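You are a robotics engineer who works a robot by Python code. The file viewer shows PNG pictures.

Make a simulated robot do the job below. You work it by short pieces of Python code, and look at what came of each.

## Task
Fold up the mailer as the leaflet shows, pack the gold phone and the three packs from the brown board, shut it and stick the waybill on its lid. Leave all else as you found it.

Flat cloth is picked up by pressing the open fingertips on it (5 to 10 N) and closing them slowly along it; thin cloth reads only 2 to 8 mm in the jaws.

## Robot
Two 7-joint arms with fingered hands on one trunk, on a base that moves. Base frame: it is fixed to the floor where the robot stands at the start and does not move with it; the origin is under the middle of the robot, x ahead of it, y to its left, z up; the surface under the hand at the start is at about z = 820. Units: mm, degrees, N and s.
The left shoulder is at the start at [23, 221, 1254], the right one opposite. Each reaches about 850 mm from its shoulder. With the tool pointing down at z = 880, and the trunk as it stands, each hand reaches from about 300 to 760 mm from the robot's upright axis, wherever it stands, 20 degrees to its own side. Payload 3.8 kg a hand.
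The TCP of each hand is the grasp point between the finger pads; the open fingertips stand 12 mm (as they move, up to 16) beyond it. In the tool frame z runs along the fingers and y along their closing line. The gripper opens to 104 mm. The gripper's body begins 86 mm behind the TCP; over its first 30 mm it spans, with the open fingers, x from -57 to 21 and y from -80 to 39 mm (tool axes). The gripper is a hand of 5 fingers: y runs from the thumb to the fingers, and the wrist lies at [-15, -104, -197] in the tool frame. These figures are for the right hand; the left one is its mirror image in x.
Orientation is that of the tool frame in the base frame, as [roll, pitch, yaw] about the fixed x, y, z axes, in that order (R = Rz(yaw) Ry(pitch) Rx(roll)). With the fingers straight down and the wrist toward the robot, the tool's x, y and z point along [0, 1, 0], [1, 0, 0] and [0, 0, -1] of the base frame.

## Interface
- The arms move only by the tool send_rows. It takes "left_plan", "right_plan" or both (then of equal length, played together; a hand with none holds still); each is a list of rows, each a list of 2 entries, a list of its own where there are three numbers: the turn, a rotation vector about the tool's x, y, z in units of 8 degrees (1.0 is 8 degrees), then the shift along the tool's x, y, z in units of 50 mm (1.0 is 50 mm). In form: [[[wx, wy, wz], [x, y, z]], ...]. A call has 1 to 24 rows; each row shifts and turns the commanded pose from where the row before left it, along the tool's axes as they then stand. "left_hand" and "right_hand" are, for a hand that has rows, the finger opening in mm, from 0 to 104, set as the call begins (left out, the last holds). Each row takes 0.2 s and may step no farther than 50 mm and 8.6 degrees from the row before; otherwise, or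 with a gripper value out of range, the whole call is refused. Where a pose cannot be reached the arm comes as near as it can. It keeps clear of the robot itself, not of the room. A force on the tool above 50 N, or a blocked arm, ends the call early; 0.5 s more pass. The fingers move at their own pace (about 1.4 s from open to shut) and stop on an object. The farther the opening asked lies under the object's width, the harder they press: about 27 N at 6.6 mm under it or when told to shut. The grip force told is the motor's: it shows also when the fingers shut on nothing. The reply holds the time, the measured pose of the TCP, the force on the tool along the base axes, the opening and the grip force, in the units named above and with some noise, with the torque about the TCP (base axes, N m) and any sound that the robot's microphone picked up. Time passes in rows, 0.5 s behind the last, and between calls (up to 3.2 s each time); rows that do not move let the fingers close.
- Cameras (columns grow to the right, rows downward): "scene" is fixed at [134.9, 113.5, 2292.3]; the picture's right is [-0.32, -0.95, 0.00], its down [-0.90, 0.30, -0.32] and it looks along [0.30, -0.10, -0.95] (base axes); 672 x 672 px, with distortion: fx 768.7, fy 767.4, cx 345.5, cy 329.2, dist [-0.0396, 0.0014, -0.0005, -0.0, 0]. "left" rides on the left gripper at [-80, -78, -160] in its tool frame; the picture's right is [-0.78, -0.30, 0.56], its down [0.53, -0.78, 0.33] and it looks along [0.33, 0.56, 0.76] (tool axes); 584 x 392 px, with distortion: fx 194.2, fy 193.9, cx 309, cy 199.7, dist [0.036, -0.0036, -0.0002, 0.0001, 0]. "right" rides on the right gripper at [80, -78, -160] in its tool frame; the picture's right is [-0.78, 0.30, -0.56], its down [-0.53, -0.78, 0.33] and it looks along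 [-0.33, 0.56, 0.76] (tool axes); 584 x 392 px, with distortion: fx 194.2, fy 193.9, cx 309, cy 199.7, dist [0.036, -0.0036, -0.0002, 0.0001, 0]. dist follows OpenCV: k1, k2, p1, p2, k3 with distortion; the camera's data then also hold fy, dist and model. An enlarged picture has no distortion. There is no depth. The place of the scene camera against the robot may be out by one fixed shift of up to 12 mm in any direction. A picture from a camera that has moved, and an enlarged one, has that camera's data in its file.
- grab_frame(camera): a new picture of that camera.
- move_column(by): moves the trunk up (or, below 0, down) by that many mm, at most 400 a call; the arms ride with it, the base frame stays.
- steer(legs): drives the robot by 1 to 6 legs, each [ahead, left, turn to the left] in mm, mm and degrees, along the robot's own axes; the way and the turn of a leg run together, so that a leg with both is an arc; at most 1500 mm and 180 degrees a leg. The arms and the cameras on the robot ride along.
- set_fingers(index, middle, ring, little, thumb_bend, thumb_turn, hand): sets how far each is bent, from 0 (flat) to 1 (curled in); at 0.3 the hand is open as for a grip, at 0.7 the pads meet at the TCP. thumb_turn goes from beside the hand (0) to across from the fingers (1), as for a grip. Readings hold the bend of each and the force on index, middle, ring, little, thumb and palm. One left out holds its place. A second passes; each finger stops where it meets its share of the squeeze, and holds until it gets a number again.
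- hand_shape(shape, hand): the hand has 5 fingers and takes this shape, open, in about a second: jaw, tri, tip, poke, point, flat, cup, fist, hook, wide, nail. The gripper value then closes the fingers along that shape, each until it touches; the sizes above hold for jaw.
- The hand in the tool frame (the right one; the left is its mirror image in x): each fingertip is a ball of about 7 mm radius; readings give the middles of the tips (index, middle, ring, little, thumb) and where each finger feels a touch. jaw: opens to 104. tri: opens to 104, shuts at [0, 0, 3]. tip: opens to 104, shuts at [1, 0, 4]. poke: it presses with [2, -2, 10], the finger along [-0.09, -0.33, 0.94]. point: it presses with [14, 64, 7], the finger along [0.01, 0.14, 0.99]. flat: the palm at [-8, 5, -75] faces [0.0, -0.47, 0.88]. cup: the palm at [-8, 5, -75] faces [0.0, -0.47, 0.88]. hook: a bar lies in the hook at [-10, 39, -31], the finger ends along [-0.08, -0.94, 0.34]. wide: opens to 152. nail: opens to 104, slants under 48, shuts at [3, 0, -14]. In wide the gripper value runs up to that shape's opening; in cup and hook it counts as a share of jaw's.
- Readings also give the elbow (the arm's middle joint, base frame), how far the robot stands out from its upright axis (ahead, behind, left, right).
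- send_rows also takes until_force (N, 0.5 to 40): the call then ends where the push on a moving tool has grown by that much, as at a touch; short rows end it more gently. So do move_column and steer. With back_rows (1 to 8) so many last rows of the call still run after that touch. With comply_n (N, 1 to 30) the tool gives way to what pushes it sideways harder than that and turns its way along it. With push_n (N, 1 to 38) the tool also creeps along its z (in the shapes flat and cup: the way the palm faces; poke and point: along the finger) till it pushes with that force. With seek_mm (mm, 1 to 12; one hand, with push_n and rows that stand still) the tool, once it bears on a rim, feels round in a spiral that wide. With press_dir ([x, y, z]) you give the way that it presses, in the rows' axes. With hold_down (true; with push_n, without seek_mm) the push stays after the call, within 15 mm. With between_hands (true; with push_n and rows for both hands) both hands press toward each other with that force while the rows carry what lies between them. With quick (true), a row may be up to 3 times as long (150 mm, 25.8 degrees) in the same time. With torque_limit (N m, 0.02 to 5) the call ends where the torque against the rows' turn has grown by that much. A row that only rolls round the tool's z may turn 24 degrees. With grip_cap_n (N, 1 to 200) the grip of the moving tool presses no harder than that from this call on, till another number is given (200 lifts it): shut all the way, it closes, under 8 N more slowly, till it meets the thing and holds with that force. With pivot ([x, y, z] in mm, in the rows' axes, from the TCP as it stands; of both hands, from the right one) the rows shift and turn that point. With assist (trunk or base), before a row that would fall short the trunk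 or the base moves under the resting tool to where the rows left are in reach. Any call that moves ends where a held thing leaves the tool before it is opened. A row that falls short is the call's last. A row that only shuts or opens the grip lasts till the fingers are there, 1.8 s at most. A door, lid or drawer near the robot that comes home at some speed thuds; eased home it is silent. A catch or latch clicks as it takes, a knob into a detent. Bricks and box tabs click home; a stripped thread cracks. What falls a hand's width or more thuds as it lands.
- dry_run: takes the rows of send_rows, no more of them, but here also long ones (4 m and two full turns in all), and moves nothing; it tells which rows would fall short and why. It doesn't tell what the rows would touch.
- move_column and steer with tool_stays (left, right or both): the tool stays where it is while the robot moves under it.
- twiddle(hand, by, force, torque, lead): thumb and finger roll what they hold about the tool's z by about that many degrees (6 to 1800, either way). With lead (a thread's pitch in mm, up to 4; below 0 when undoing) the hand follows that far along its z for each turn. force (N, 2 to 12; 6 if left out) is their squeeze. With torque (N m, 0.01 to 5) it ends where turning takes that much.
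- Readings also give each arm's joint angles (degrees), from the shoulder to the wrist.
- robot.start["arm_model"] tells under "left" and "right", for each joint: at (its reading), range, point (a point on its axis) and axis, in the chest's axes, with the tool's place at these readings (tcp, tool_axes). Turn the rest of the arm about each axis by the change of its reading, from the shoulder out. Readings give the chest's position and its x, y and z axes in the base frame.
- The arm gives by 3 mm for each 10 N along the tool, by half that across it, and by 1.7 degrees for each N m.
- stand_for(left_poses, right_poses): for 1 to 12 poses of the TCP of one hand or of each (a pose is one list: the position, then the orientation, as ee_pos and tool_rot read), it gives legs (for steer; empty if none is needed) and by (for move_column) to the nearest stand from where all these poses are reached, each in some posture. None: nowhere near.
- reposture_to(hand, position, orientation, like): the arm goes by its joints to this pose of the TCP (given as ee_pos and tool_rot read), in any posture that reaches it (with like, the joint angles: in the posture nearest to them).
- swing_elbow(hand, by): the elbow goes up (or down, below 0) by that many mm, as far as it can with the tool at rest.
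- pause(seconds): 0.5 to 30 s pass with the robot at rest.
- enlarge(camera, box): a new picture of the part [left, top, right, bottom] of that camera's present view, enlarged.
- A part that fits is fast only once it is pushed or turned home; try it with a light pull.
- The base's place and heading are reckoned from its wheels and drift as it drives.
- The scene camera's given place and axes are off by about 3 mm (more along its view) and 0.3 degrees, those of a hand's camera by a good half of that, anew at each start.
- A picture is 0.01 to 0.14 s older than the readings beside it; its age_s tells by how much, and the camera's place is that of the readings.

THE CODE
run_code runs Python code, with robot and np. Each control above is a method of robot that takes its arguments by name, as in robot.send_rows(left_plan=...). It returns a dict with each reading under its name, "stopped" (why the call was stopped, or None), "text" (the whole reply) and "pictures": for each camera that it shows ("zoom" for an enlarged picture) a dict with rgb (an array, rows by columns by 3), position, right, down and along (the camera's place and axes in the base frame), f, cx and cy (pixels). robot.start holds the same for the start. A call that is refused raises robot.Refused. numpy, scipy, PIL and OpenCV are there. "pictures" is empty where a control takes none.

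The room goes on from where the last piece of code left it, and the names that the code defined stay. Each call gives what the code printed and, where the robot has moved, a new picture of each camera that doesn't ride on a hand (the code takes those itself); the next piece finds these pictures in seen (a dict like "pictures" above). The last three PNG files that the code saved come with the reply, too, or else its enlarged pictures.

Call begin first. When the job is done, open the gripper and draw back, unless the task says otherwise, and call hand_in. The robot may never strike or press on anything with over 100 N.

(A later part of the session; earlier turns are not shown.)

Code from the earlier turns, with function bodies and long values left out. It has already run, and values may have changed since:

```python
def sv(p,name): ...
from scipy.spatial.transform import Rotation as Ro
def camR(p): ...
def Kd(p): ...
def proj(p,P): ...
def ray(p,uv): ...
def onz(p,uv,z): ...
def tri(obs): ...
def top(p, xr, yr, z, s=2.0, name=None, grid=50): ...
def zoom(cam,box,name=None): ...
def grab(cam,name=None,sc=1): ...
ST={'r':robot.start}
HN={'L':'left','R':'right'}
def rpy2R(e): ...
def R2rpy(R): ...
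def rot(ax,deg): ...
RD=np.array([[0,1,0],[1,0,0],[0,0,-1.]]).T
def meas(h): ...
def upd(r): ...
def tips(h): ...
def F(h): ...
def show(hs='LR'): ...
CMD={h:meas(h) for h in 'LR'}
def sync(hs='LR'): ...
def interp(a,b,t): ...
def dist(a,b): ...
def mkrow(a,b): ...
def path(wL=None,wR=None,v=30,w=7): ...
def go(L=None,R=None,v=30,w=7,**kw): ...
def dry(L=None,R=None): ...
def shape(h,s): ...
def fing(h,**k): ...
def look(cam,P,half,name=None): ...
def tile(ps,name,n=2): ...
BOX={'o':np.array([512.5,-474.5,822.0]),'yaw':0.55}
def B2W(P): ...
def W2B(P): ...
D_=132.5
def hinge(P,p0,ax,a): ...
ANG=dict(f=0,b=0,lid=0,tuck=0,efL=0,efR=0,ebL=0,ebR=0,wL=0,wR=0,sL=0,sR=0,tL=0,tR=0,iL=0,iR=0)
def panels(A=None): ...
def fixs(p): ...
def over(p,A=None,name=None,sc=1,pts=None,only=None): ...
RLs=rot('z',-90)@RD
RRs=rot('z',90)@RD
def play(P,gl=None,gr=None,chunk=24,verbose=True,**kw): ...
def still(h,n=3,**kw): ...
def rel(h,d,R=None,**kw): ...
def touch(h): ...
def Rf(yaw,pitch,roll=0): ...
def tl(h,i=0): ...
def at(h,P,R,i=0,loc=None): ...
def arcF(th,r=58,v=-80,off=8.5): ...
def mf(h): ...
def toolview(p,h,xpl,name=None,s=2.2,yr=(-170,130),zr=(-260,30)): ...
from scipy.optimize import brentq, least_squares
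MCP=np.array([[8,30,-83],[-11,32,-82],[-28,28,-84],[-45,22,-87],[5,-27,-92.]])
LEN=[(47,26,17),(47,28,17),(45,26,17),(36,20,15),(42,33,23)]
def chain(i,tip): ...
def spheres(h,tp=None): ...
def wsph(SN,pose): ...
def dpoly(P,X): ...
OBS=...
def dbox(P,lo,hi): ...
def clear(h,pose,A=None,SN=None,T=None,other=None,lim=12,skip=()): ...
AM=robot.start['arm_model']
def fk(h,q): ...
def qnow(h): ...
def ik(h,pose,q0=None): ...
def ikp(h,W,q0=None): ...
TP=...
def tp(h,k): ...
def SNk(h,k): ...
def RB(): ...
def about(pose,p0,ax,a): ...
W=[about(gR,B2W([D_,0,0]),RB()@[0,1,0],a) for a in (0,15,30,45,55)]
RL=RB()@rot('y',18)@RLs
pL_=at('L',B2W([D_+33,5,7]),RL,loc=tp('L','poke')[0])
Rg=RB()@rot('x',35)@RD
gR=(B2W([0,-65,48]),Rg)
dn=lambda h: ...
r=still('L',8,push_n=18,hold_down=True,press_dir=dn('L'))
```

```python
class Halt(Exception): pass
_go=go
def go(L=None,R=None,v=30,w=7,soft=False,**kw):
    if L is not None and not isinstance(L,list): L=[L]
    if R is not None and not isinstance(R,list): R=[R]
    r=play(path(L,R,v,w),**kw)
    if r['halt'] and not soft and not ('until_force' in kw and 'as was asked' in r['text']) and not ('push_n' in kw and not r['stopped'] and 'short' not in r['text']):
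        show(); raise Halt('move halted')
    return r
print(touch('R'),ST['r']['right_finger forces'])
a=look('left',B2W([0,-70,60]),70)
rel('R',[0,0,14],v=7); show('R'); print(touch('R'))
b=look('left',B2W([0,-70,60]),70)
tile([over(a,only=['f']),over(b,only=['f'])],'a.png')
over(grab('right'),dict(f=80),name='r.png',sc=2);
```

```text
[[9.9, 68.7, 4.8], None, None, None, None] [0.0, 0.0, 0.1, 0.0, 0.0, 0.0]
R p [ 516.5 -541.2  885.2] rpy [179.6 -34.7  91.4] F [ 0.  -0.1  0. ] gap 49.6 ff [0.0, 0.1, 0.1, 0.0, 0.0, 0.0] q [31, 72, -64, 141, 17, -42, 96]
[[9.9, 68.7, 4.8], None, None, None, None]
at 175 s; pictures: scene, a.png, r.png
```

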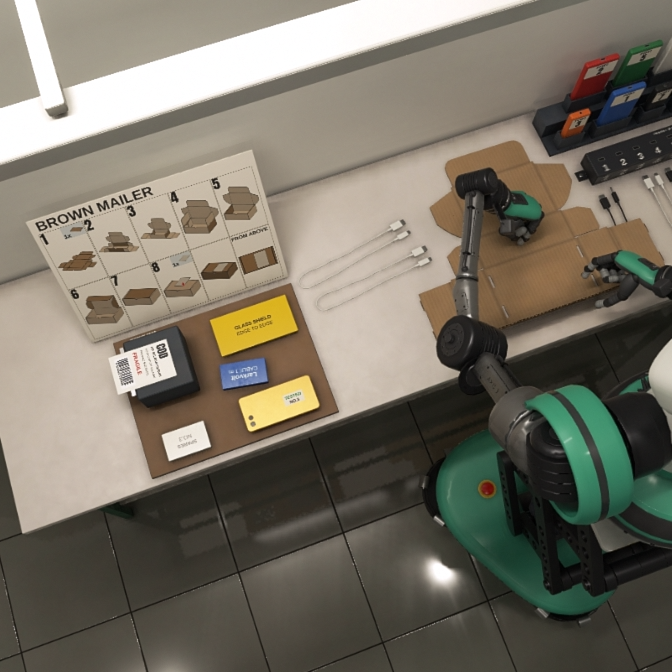

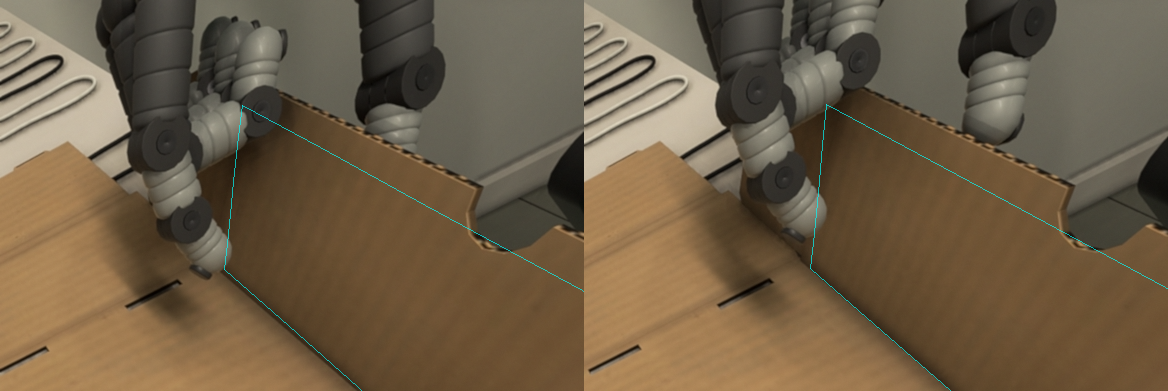

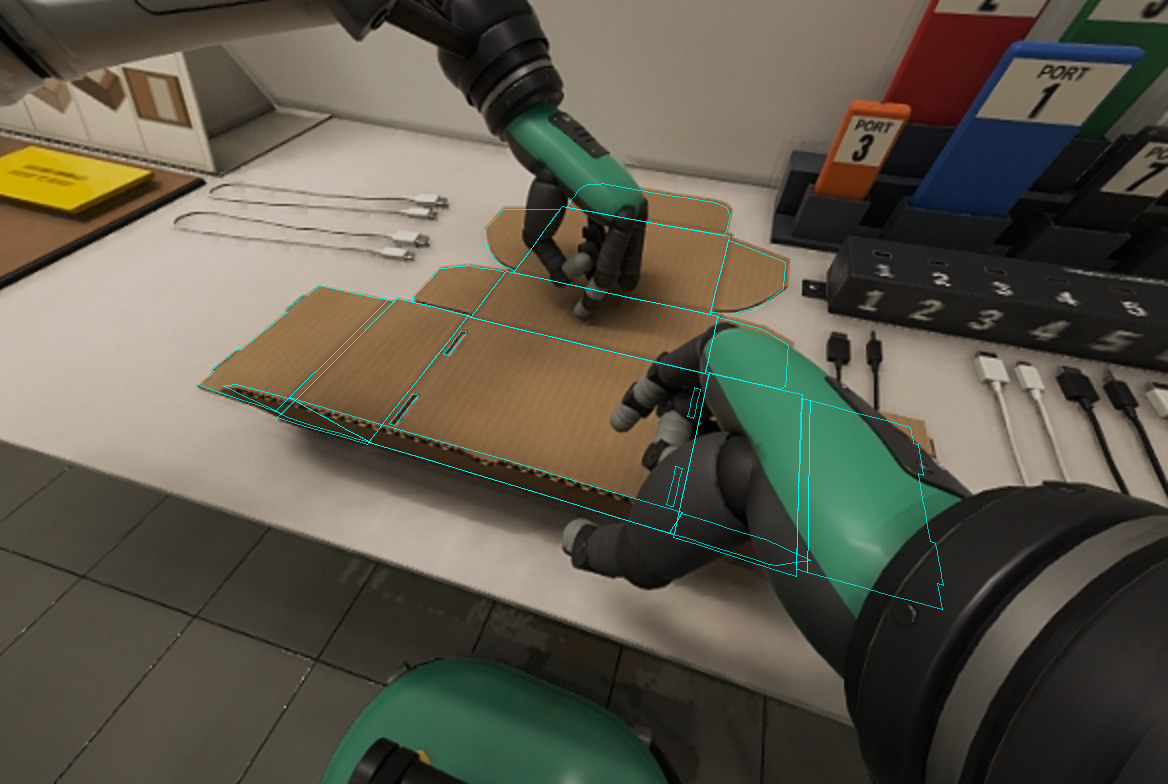

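```python
def upd(r):
    d=dict(ST['r'])
    for k in ('left_touch','right_touch'): 
        if k[:-5]+'ee_pos' in r: d.pop(k,None)
    d.update(r); ST['r']=d; return r
Rg=RB()@rot('y',-5)@rot('x',28)@RD
gR=(B2W([-4,-62,53]),Rg)
go(R=gR,v=8)
still('R',8,gr=0,grip_cap_n=14); show(); print(W2B(tips('R'))[[0,4]],touch('R'))
hp=B2W([D_,0,-1]); hv=RB()@[0,1,0]
go(R=[about(gR,hp,hv,a) for a in (5,10,15,20)],v=6,w=3); still('R',3); show(); print(mf('R'),mf('L'),W2B(tips('L')[0]))
grab('left','l.png',2); grab('right','r.png',2);
```

```text
L p [ 677.1 -463.   832.4] rpy [179.7  16.4   0.8] F [-1.2  3.2 18.6] gap 0.0 ff [19.4, 0.0, 0.0, 0.0, 0.0, 0.0] q [55, 8, -42, 53, 75, -87, -58]
R p [ 510.9 -536.2  876.5] rpy [174.1 -27.9  94.3] F [-0.5 -1.3  0.2] gap 1.9 ff [4.9, 0.0, 0.1, 0.1, 4.9, 0.0] q [29, 68, -66, 142, 6, -51, 95]
[[ -0.6 -58.3  53.2]
 [-14.6 -59.5  50.1]] [[1.5, -0.9, 3.2], None, None, None, [-0.1, -3.5, 3.3]]
L p [ 678.  -460.8  834.1] rpy [179.7  16.5   0.8] F [-3.6  5.4 19. ] gap 0.0 ff [18.8, 0.0, 0.1, 0.0, 0.1, 0.0] q [55, 8, -42, 53, 75, -87, -58]
R p [ 538.4 -535.9  919.6] rpy [-163.4  -26.7   83.6] F [-0.5  1.3 -1.6] gap 1.9 ff [11.3, 0.0, 0.0, 0.0, 11.2, 0.1] q [48, 62, -61, 134, 53, -64, 80]
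[-0.1  0.9 -1.9] [-2.4  5.2 19. ] [161.4   9.2   9. ]
at 185 s; pictures: scene, l.png, r.png
```

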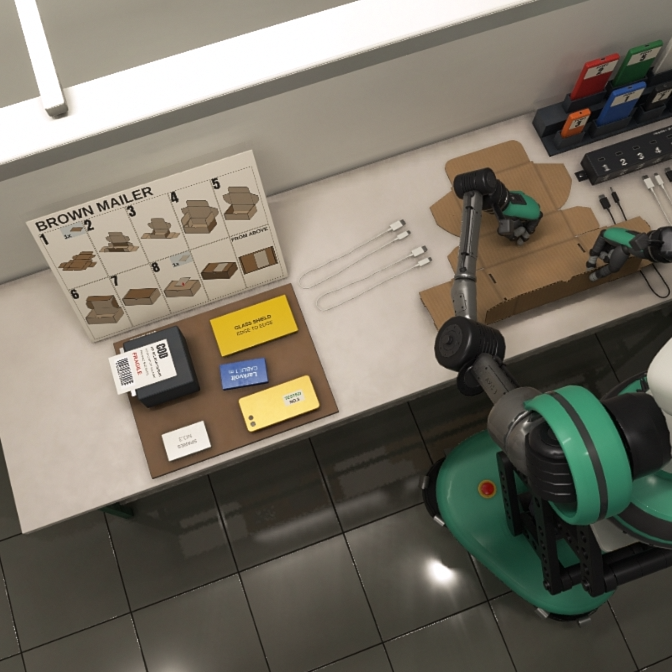

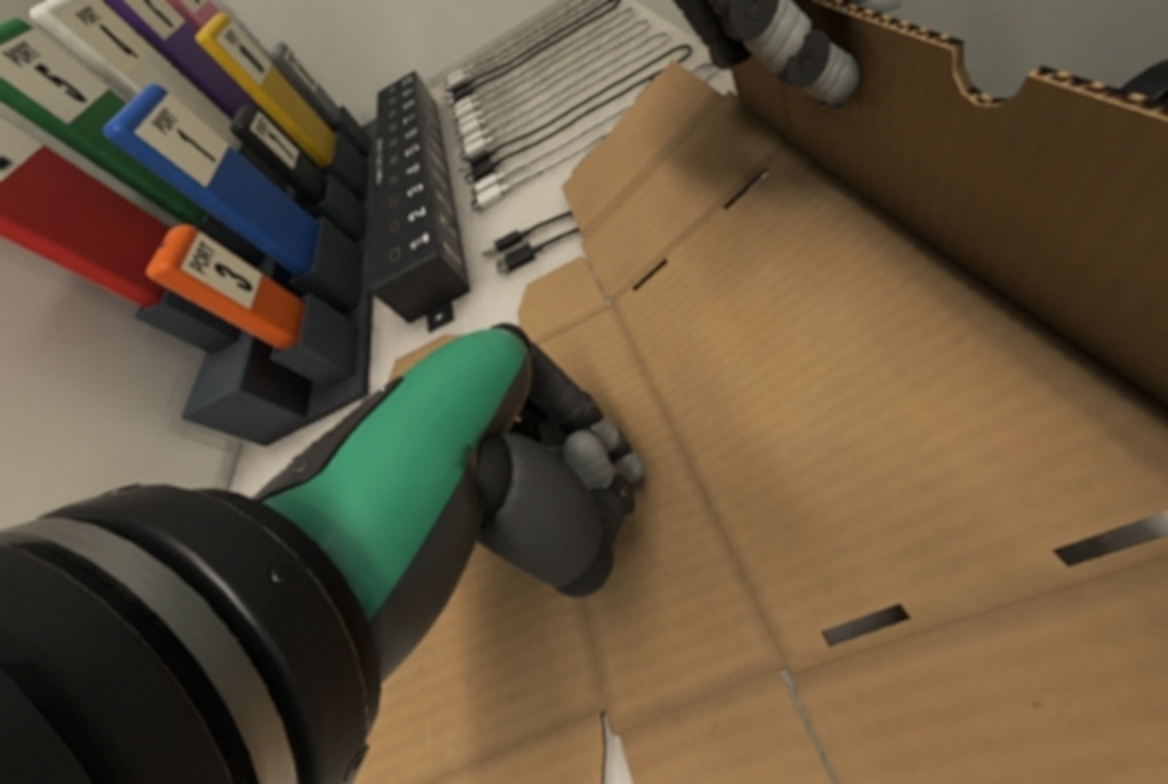

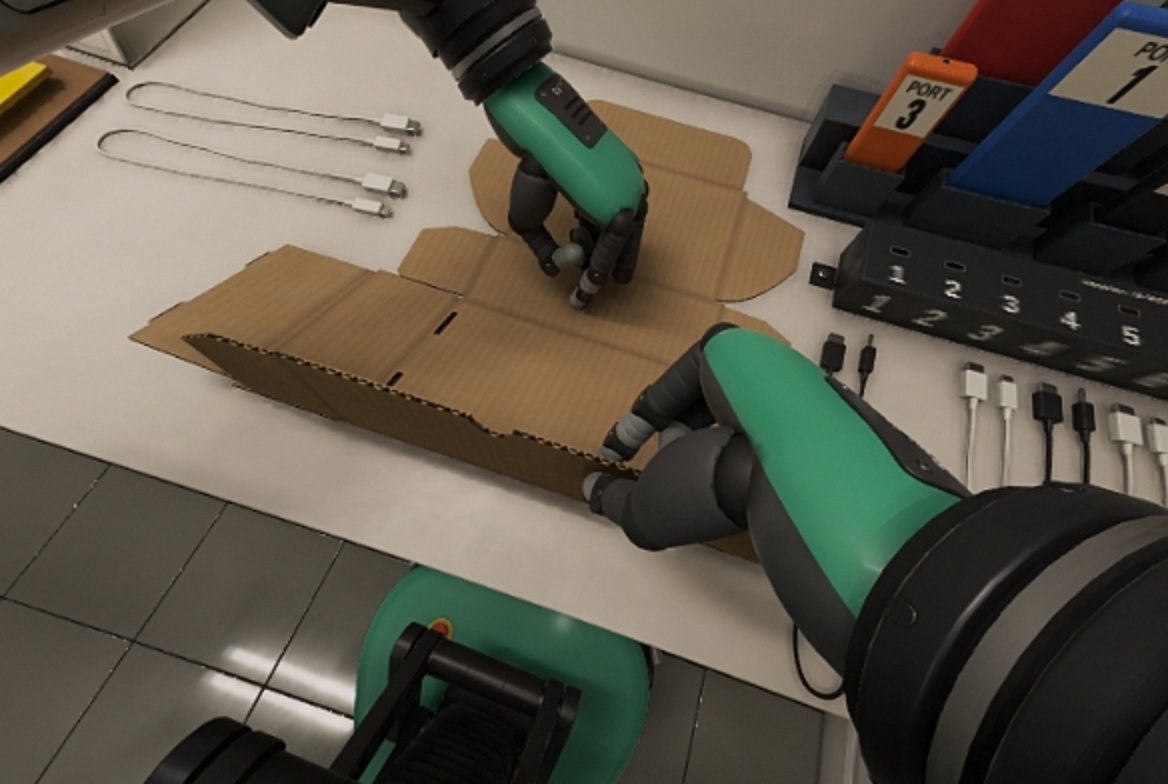

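```python
go(R=[about(gR,hp,hv,a) for a in (25,30,35,40,45)],v=6,w=3); still('R',3); print(mf('R'),mf('L'),W2B(tips('L')[0]))
a=grab('right')
go(R=[about(gR,hp,hv,a_) for a_ in (50,55,60)],v=6,w=3); still('R',3); show(); print(mf('R'),mf('L'),W2B(tips('L')[0]))
grab('left','l.png',2); grab('right','r.png',2);
```

```text
[-1.3  0.  -1.4] [-0.3  0.7 18.4] [160.7  11.7   9.4]
L p [ 679.  -464.2  831.2] rpy [179.6  16.1   0.8] F [ 1.6 -2.  18.4] gap 0.0 ff [17.9, 0.1, 0.0, 0.0, 0.1, 0.0] q [55, 7, -42, 52, 75, -87, -58]
R p [ 627.6 -535.4  967.2] rpy [-121.9  -15.7   67.8] F [-1.4  1.2 -0.5] gap 0.8 ff [11.1, 0.1, 0.0, 0.0, 11.6, 0.0] q [68, 34, -59, 82, 92, -96, 64]
[-1.5  1.4 -0.7] [ 0.9 -1.  16.6] [161.7   8.7   7.6]
at 193 s; pictures: scene, l.png, r.png
```

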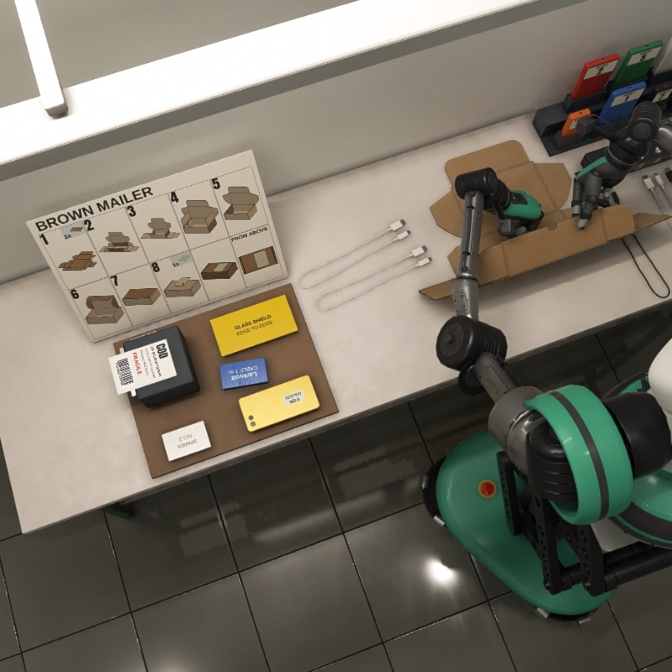

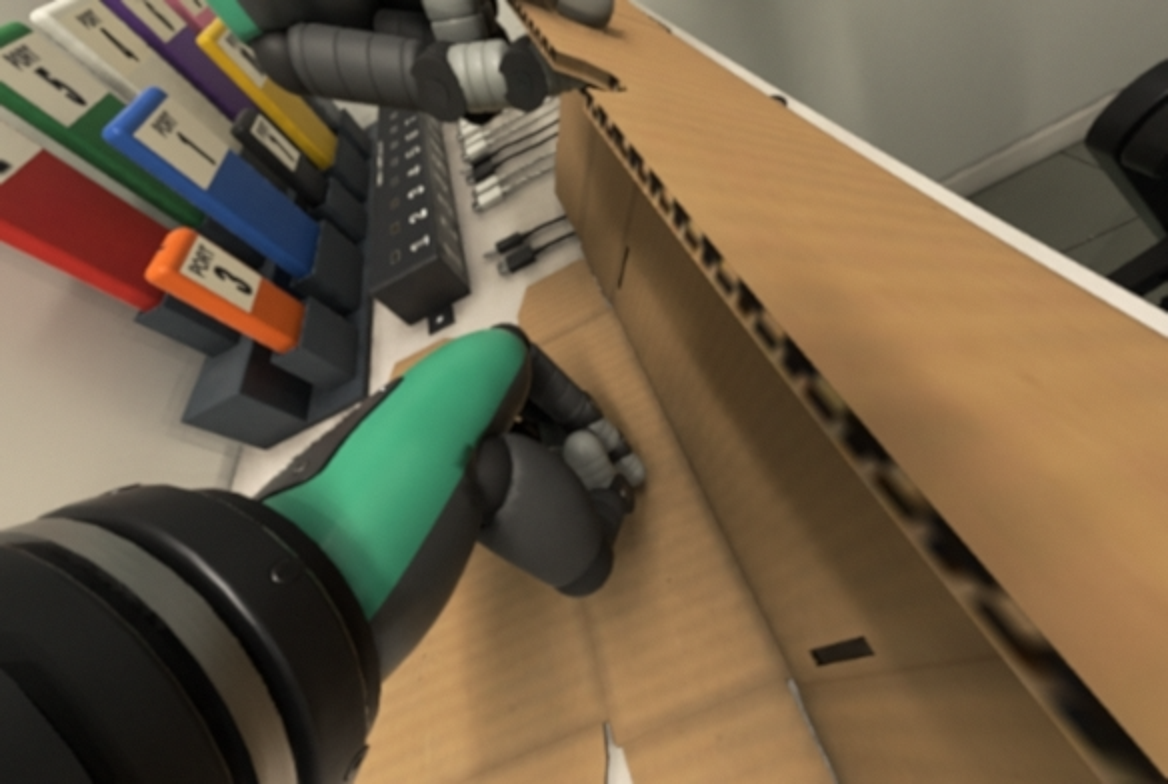

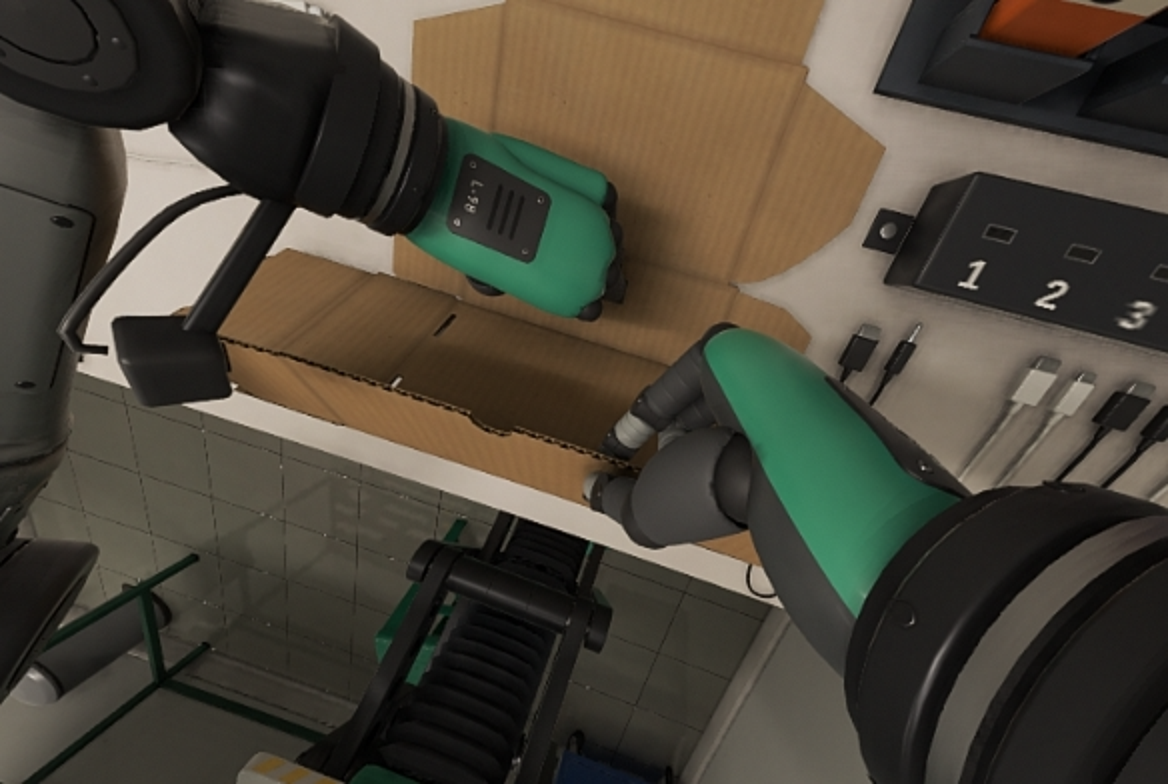

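```python
for a in (60,65,70,75,80):
    T=lambda X: hinge(X,[D_,0,0],[0,1,0],a)
    w_=about(gR,hp,hv,a)
    print(a,'L',clear('L',meas('L'),dict(b=a,f=82),None,T,other=wsph(spheres('R'),w_),lim=40))
    print('  R',clear('R',w_,dict(b=a,f=82),None,T,lim=40))
print(dry(R=[about(gR,hp,hv,a) for a in (65,70,75)]))
print(ST['r']['stands out'])
```

```text
60 L b:-0.6(idx2) table:3.4(idx2) f:11.1(cam) efL:15.0(cam) base:22.0(idx2) lid:29.8(rng0)
  R f:-4.8(thb2) efR:7.6(rng1)
65 L b:-0.6(idx2) table:3.4(idx2) f:10.0(cam) efL:13.1(cam) base:22.0(idx2) lid:29.8(rng0)
  R f:-4.8(thb2) efR:7.7(rng1)
70 L b:-0.6(idx2) table:3.4(idx2) f:15.1(cam) efL:17.0(cam) base:22.0(idx2) lid:29.8(rng0)
  R f:-4.9(thb2) efR:7.7(rng1)
75 L b:-0.6(idx2) table:3.4(idx2) f:18.9(stalk) efL:21.4(stalk) base:22.0(idx2) lid:29.8(rng0)
  R f:-4.9(thb2) efR:7.8(rng1)
80 L b:-0.6(idx2) table:3.4(idx2) f:9.6(wrist) efL:17.9(wrist) base:21.9(idx2) lid:29.8(rng0)
  R f:-5.0(thb2) efR:7.9(rng1)
every row is in reach
right fingertips at the last pose, as now bent (base frame): [[665.0, -529.0, 963.0], [711.0, -567.0, 986.0], [709.0, -584.0, 987.0], [708.0, -598.0, 989.0], [661.0, -531.0, 974.0]]
[628.0, 389.0, 353.0, 441.0]
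at 193 s; pictures: scene
```

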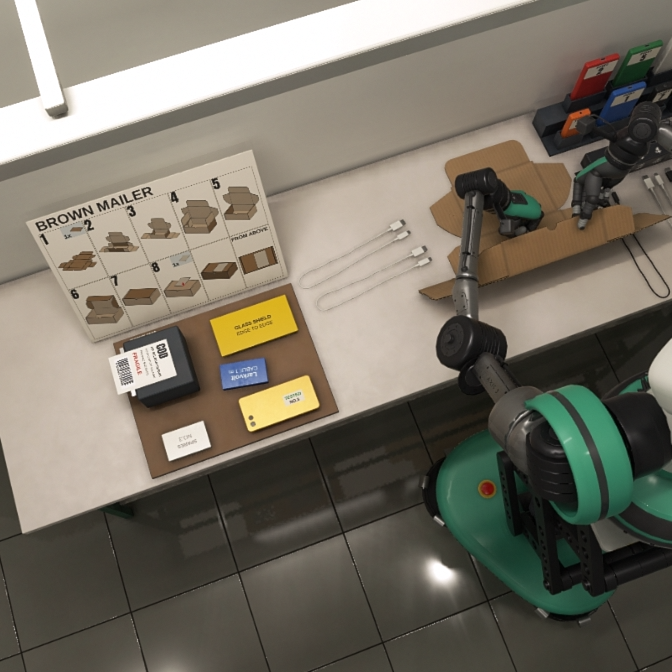

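```python
for a in (65,70,75,78): 
    print(a,clear('R',about(gR,hp,hv,a),dict(b=a,f=82),None,lambda X: hinge(X,[D_,0,0],[0,1,0],a),lim=60,skip=('f','efR')))
go(R=[about(gR,hp,hv,a_) for a_ in (65,70,74,78)],v=6,w=3); still('R',3); print(mf('R'),mf('L'),W2B(tips('L')[0]))
grab('right','r.png',2)
go(R=[about(gR,hp,hv,a_) for a_ in (72,66,60,55)],v=6,w=3); still('R',4); print(mf('R'),mf('L'),W2B(tips('L')[0]))
go(R=[about(gR,hp,hv,a_) for a_ in (51,)],v=6,w=3); still('R',4); print(mf('R'),mf('L'),W2B(tips('L')[0]))
show()
```

```text
65 base:42.4(thb2)
70 base:42.5(thb2)
75 base:42.5(thb2)
78 base:42.6(thb2)
[-1.6  2.8 -0.3] [ 1.4 -6.9 16.6] [160.4  10.    8.5]
[-0.6  3.3 -0. ] [-0.1 -7.2 16.5] [160.1  13.9   9.7]
[-0.2  2.   0.1] [-0.2 -1.9 18.2] [161.4  18.6   8.1]
L p [ 678.4 -463.1  827.4] rpy [180.   16.2   0.9] F [ 0.2 -0.1 19.3] gap 0.0 ff [19.4, 0.0, 0.0, 0.1, 0.0, 0.1] q [55, 7, -42, 52, 75, -86, -58]
R p [ 606.2 -534.8  960.8] rpy [-130.7  -18.8   70.7] F [-0.3  1.5 -0.8] gap 2.3 ff [12.1, 0.1, 0.0, 0.0, 12.0, 0.0] q [64, 41, -59, 97, 87, -89, 67]
at 202 s; pictures: scene, r.png
```

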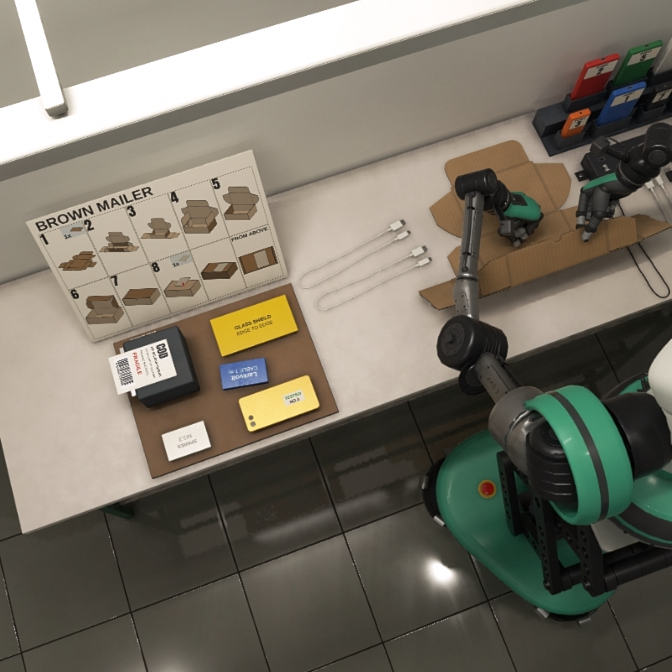

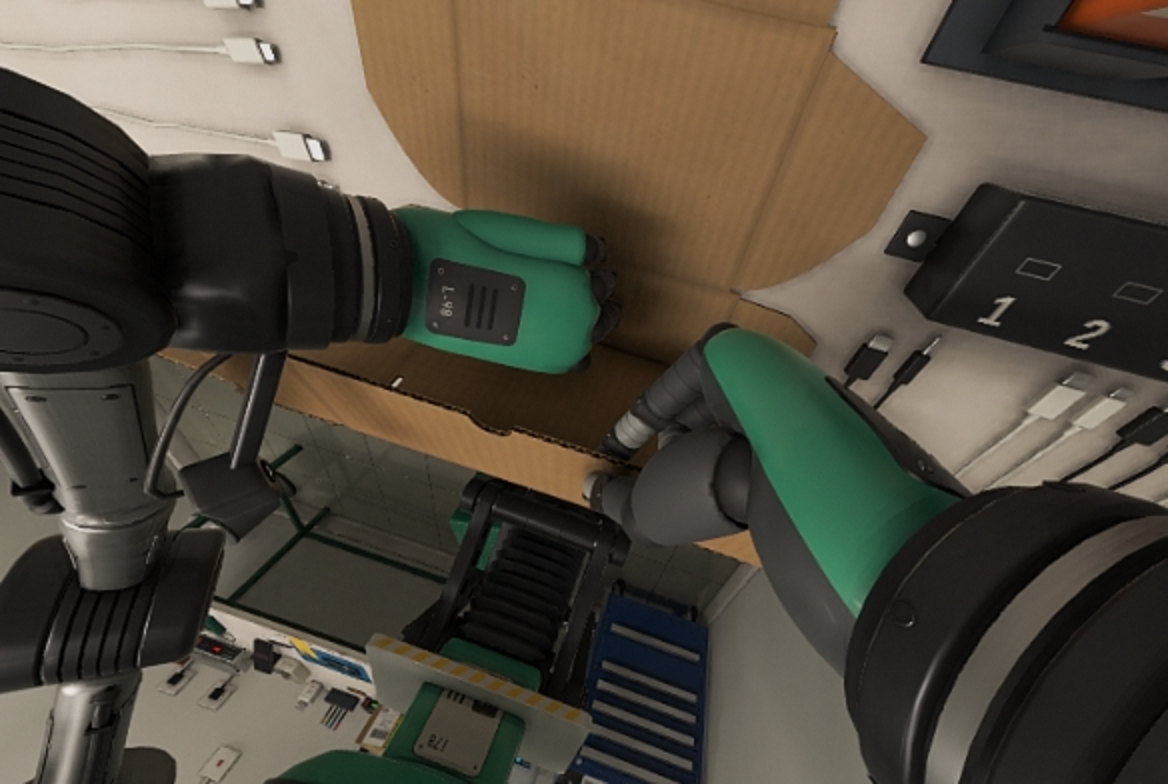

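```python
sync('L'); p,R=CMD['L']
go(L=(p+[0,0,30],R),v=8,soft=True); sync('L')
go(L=[(p+[0,0,90],R),(np.array([660,-200,980.]),RLs)],v=25)
go(R=[about(gR,hp,hv,a_) for a_ in (45,40,30,20,10,5,1)],v=7,w=3); still('R',3); print(mf('R')); show()
over(grab('left'),dict(b=50),name='l.png',sc=2); over(grab('right'),dict(b=50),name='r.png',sc=2); over(zoom('scene',[405,120,672,387]),dict(b=50),name='s.png',sc=1.5);
```

```text
[-0.1 -0.5  2.1]
L p [ 660.  -201.   980.8] rpy [179.7   0.    0.3] F [0.4 0.4 0.5] gap 0.0 ff [0.1, 0.0, 0.0, 0.1, 0.0, 0.0] q [48, 46, -23, 87, 92, -100, -65]
R p [ 515.5 -537.6  875.5] rpy [175.2 -27.7  93.5] F [-0.3  1.   2.4] gap 1.0 ff [6.9, 0.0, 0.0, 0.1, 6.9, 0.0] q [30, 67, -66, 142, 9, -52, 94]
at 212 s; pictures: scene, l.png, r.png, s.png
```

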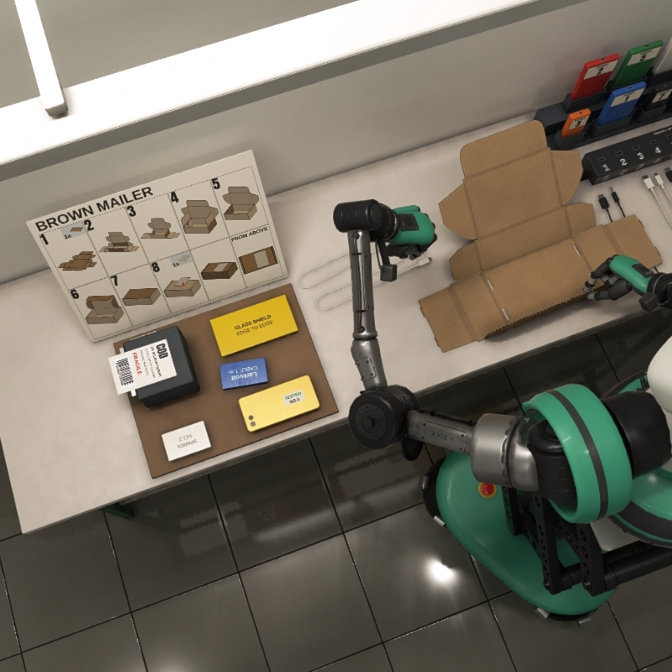

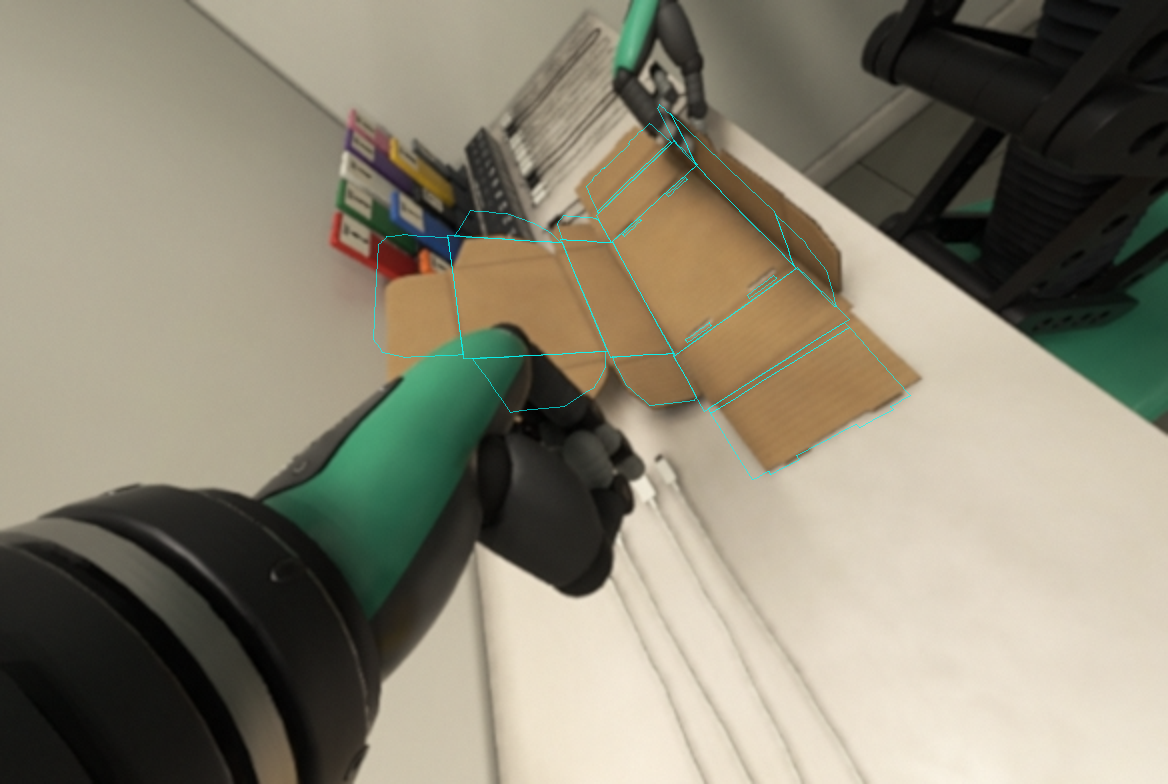

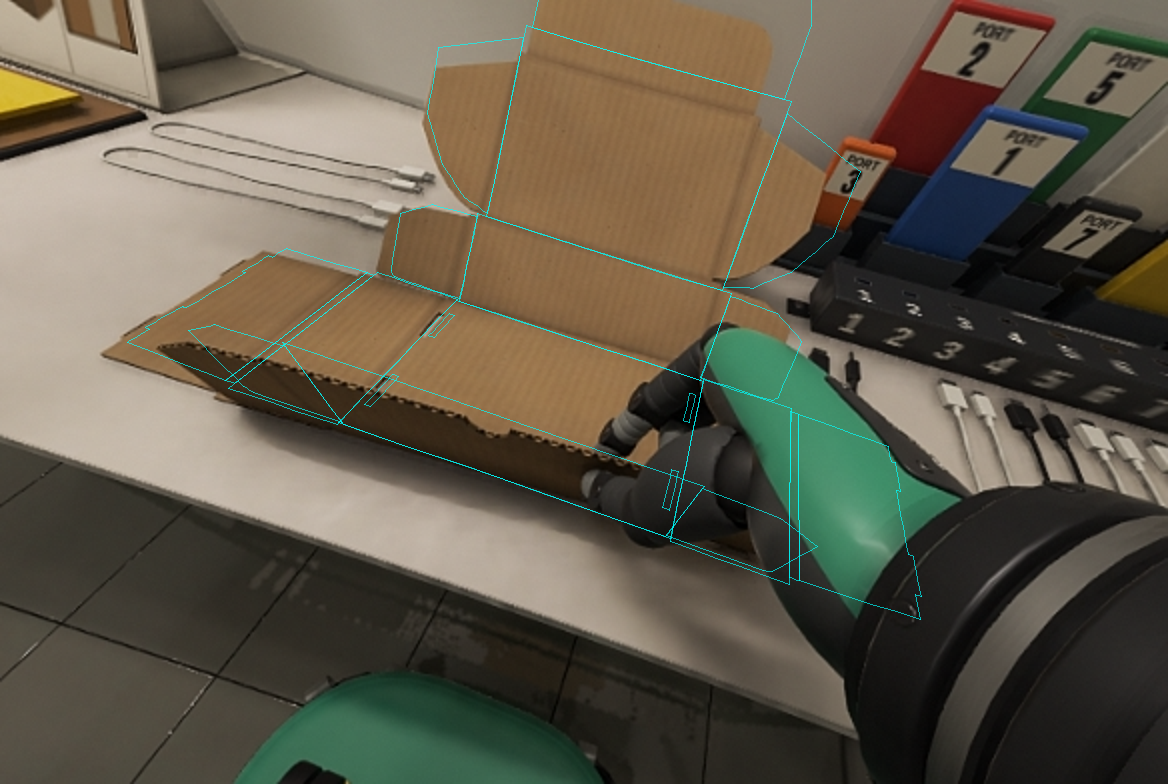

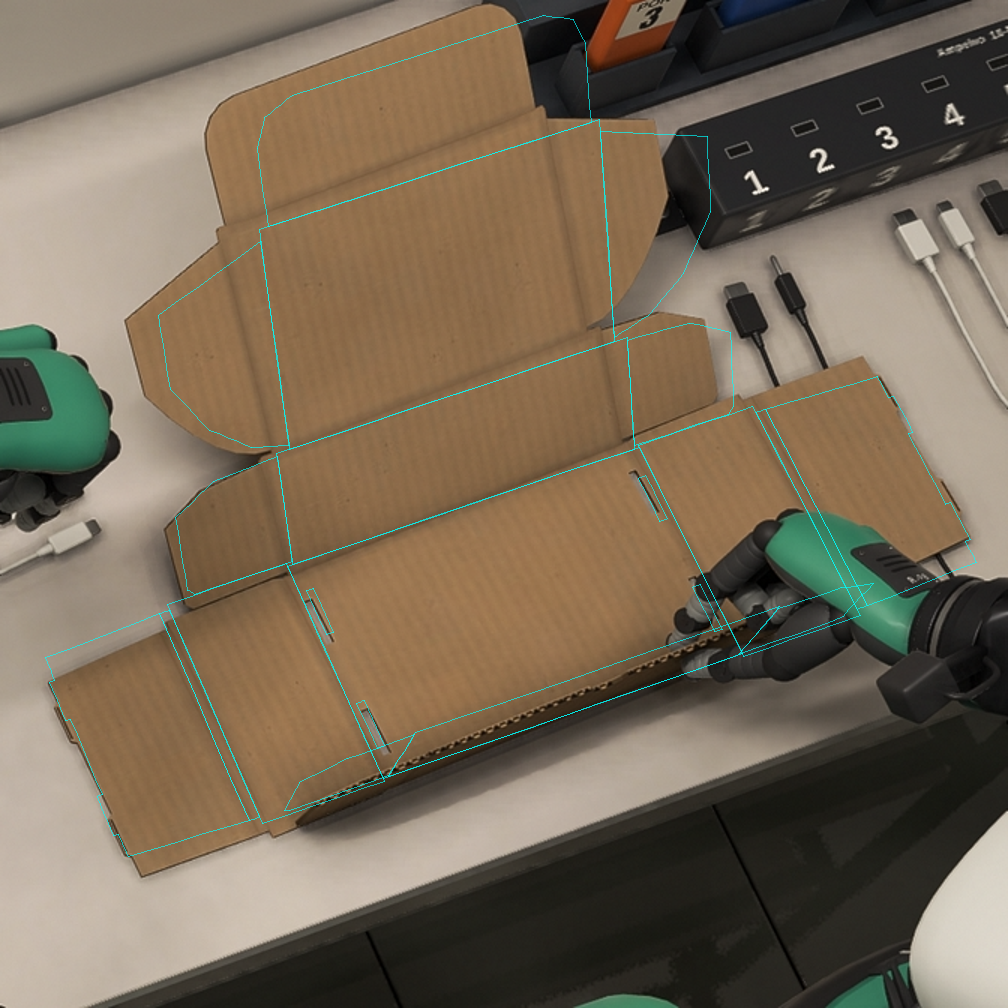

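```python
PIC={}
_over=over
def over(p,A=None,name=None,sc=1,**k):
    if name: PIC[name[:-4]]=(p,sc)
    return _over(p,A,name,sc,**k)
def fit(obs,free=(),pose=True,apply=True,fz=False):
    # obs: {picname:[(panel,idx,u,v),...]}
    o0=BOX['o'].copy(); y0=BOX['yaw']
    def setx(x):
        if pose: BOX['o']=o0+[x[0],x[1],x[3] if fz else 0]; BOX['yaw']=y0+x[2]
        return {k:ANG[k]+x[4+i] for i,k in enumerate(free)}
    def f(x):
        Pn=panels(setx(x)); res=[]
        for nm,l in obs.items():
            p,sc=PIC[nm]; p=fixs(p)
            for pn,i,u,v in l:
                X=B2W(Pn[pn][i]); d=ray(p,[[(u+.5)/sc-.5,(v+.5)/sc-.5]])[0]
                res+=list(np.cross(X-p['position'],d))
        return np.r_[res,1e-3*x]
    s=least_squares(f,np.zeros(4+len(free)),loss='soft_l1',f_scale=1.5); A=setx(s.x)
    e=np.linalg.norm(f(s.x)[:-len(s.x)].reshape(-1,3),axis=1)
    print('o',BOX['o'],'yaw %.2f'%BOX['yaw'],{k:round(v,1) for k,v in A.items()},'res',e)
    if apply: ANG.update(A)
    else: BOX['o']=o0; BOX['yaw']=y0
PIC['s']=(zoom('scene',[405,120,672,387]),1.5); PIC['r']=(grab('right'),2); PIC['l']=(grab('left'),2)
ANG['b']=45
fit({'s':[('iL',1,142,877),('iL',10,48,684),('iR',10,864,356),('iR',1,970,539),('sL',1,274,837),('sR',2,739,394),('wL',4,125,320),('wR',4,655,121),('lid',1,217,229),('lid',2,542,106),('b',1,263,453),('b',2,602,325)],
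     'r':[('iL',1,102,355),('iL',10,266,250),('wL',4,434,68),('lid',1,524,52),('lid',2,759,114),('efL',3,157,348)],
     'l':[('iL',1,921,378),('iL',10,766,471)]},free=('b','lid','f'))
over(PIC['s'][0],name='s.png',sc=1.5);
```

```text
o [ 515.3 -477.5  822.5] yaw 4.47 {'b': np.float64(42.2), 'lid': np.float64(-0.8), 'f': np.float64(82.0)} res [0.4 1.9 3.  1.6 0.6 1.4 1.6 1.2 1.3 2.3 3.7 0.8 2.5 3.7 2.3 2.6 4.7 3.
 4.4 4.9]
at 212 s; pictures: s.png
```

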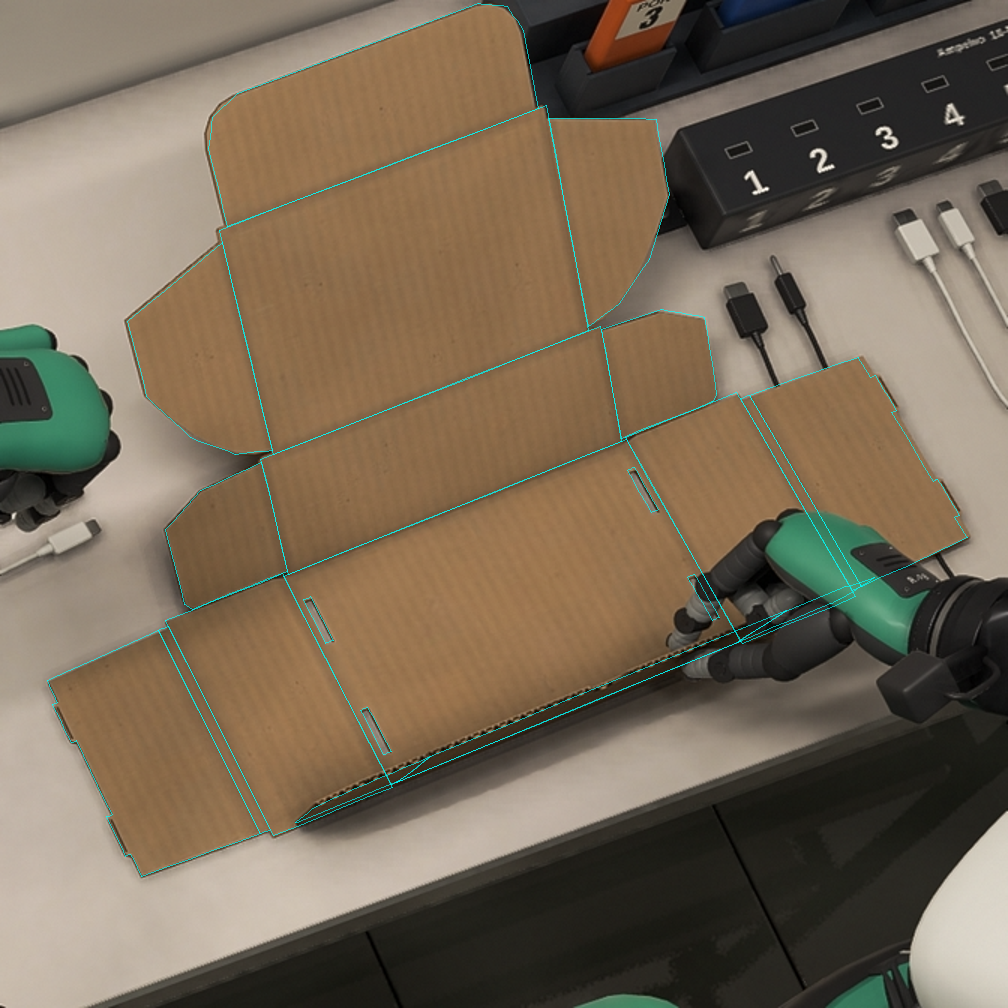

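```python
still('R',6,gr=40,grip_cap_n=200)
p,R=CMD['R']
print(dry(R=[(p+[25,0,45],rot('z',20)@R)]))
go(R=[(p+[5,0,15],R),(p+[30,0,50],rot('z',25)@R)],v=12)
shape('R','jaw')
Rh=RB()@rot('y',-10)@RRs
hR=(B2W([44,-50,12]),Rh)
print(clear('R',hR,None,SNk('R','jaw104'),lim=25))
for b in (90,105,115,124): print(b,clear('R',hR,dict(b=b),SNk('R','jaw104'),lim=15))
go(R=(hR[0]+[0,0,90],Rh),v=20,gr=104); go(R=(hR[0]+[0,0,15],Rh),v=15); show()
over(grab('right'),name='r.png',sc=2); over(zoom('scene',[405,120,672,387]),name='s.png',sc=1.5);
```

```text
every row is in reach
right fingertips at the last pose, as now bent (base frame): [[563.0, -525.0, 920.0], [543.0, -567.0, 958.0], [547.0, -585.0, 958.0], [550.0, -597.0, 959.0], [512.0, -545.0, 917.0]]
base:0.3(idx2) sR:1.3(thb2) table:4.3(idx2) f:24.3(thb0)
90 base:0.3(idx2) sR:1.3(thb2) table:4.3(idx2)
105 base:0.3(idx2) sR:1.3(thb2) table:4.3(idx2)
115 wR:-10.1(wrist) lid:-4.6(wrist) base:0.3(idx2) sR:1.3(thb2) tuck:2.7(wrist) table:4.3(idx2) b:14.7(lit1)
124 wR:-31.4(wrist) lid:-17.6(wrist) tuck:-7.9(wrist) base:0.3(idx2) sR:1.3(thb2) table:4.3(idx2) b:4.7(lit1)
L p [ 660.6 -199.9  979.9] rpy [179.7   0.    0.3] F [ 0.2 -0.3 -0.3] gap 0.0 ff [0.1, 0.1, 0.0, 0.2, 0.0, 0.0] q [48, 46, -23, 87, 91, -100, -65]
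R p [ 564.2 -522.9  848.1] rpy [-179.9   10.1 -175.4] F [-0.3 -0.1  0.3] gap 99.4 ff [0.0, 0.0, 0.1, 0.1, 0.0, 0.1] q [59, 53, -77, 115, 80, -49, -43]
at 222 s; pictures: scene, r.png, s.png
```

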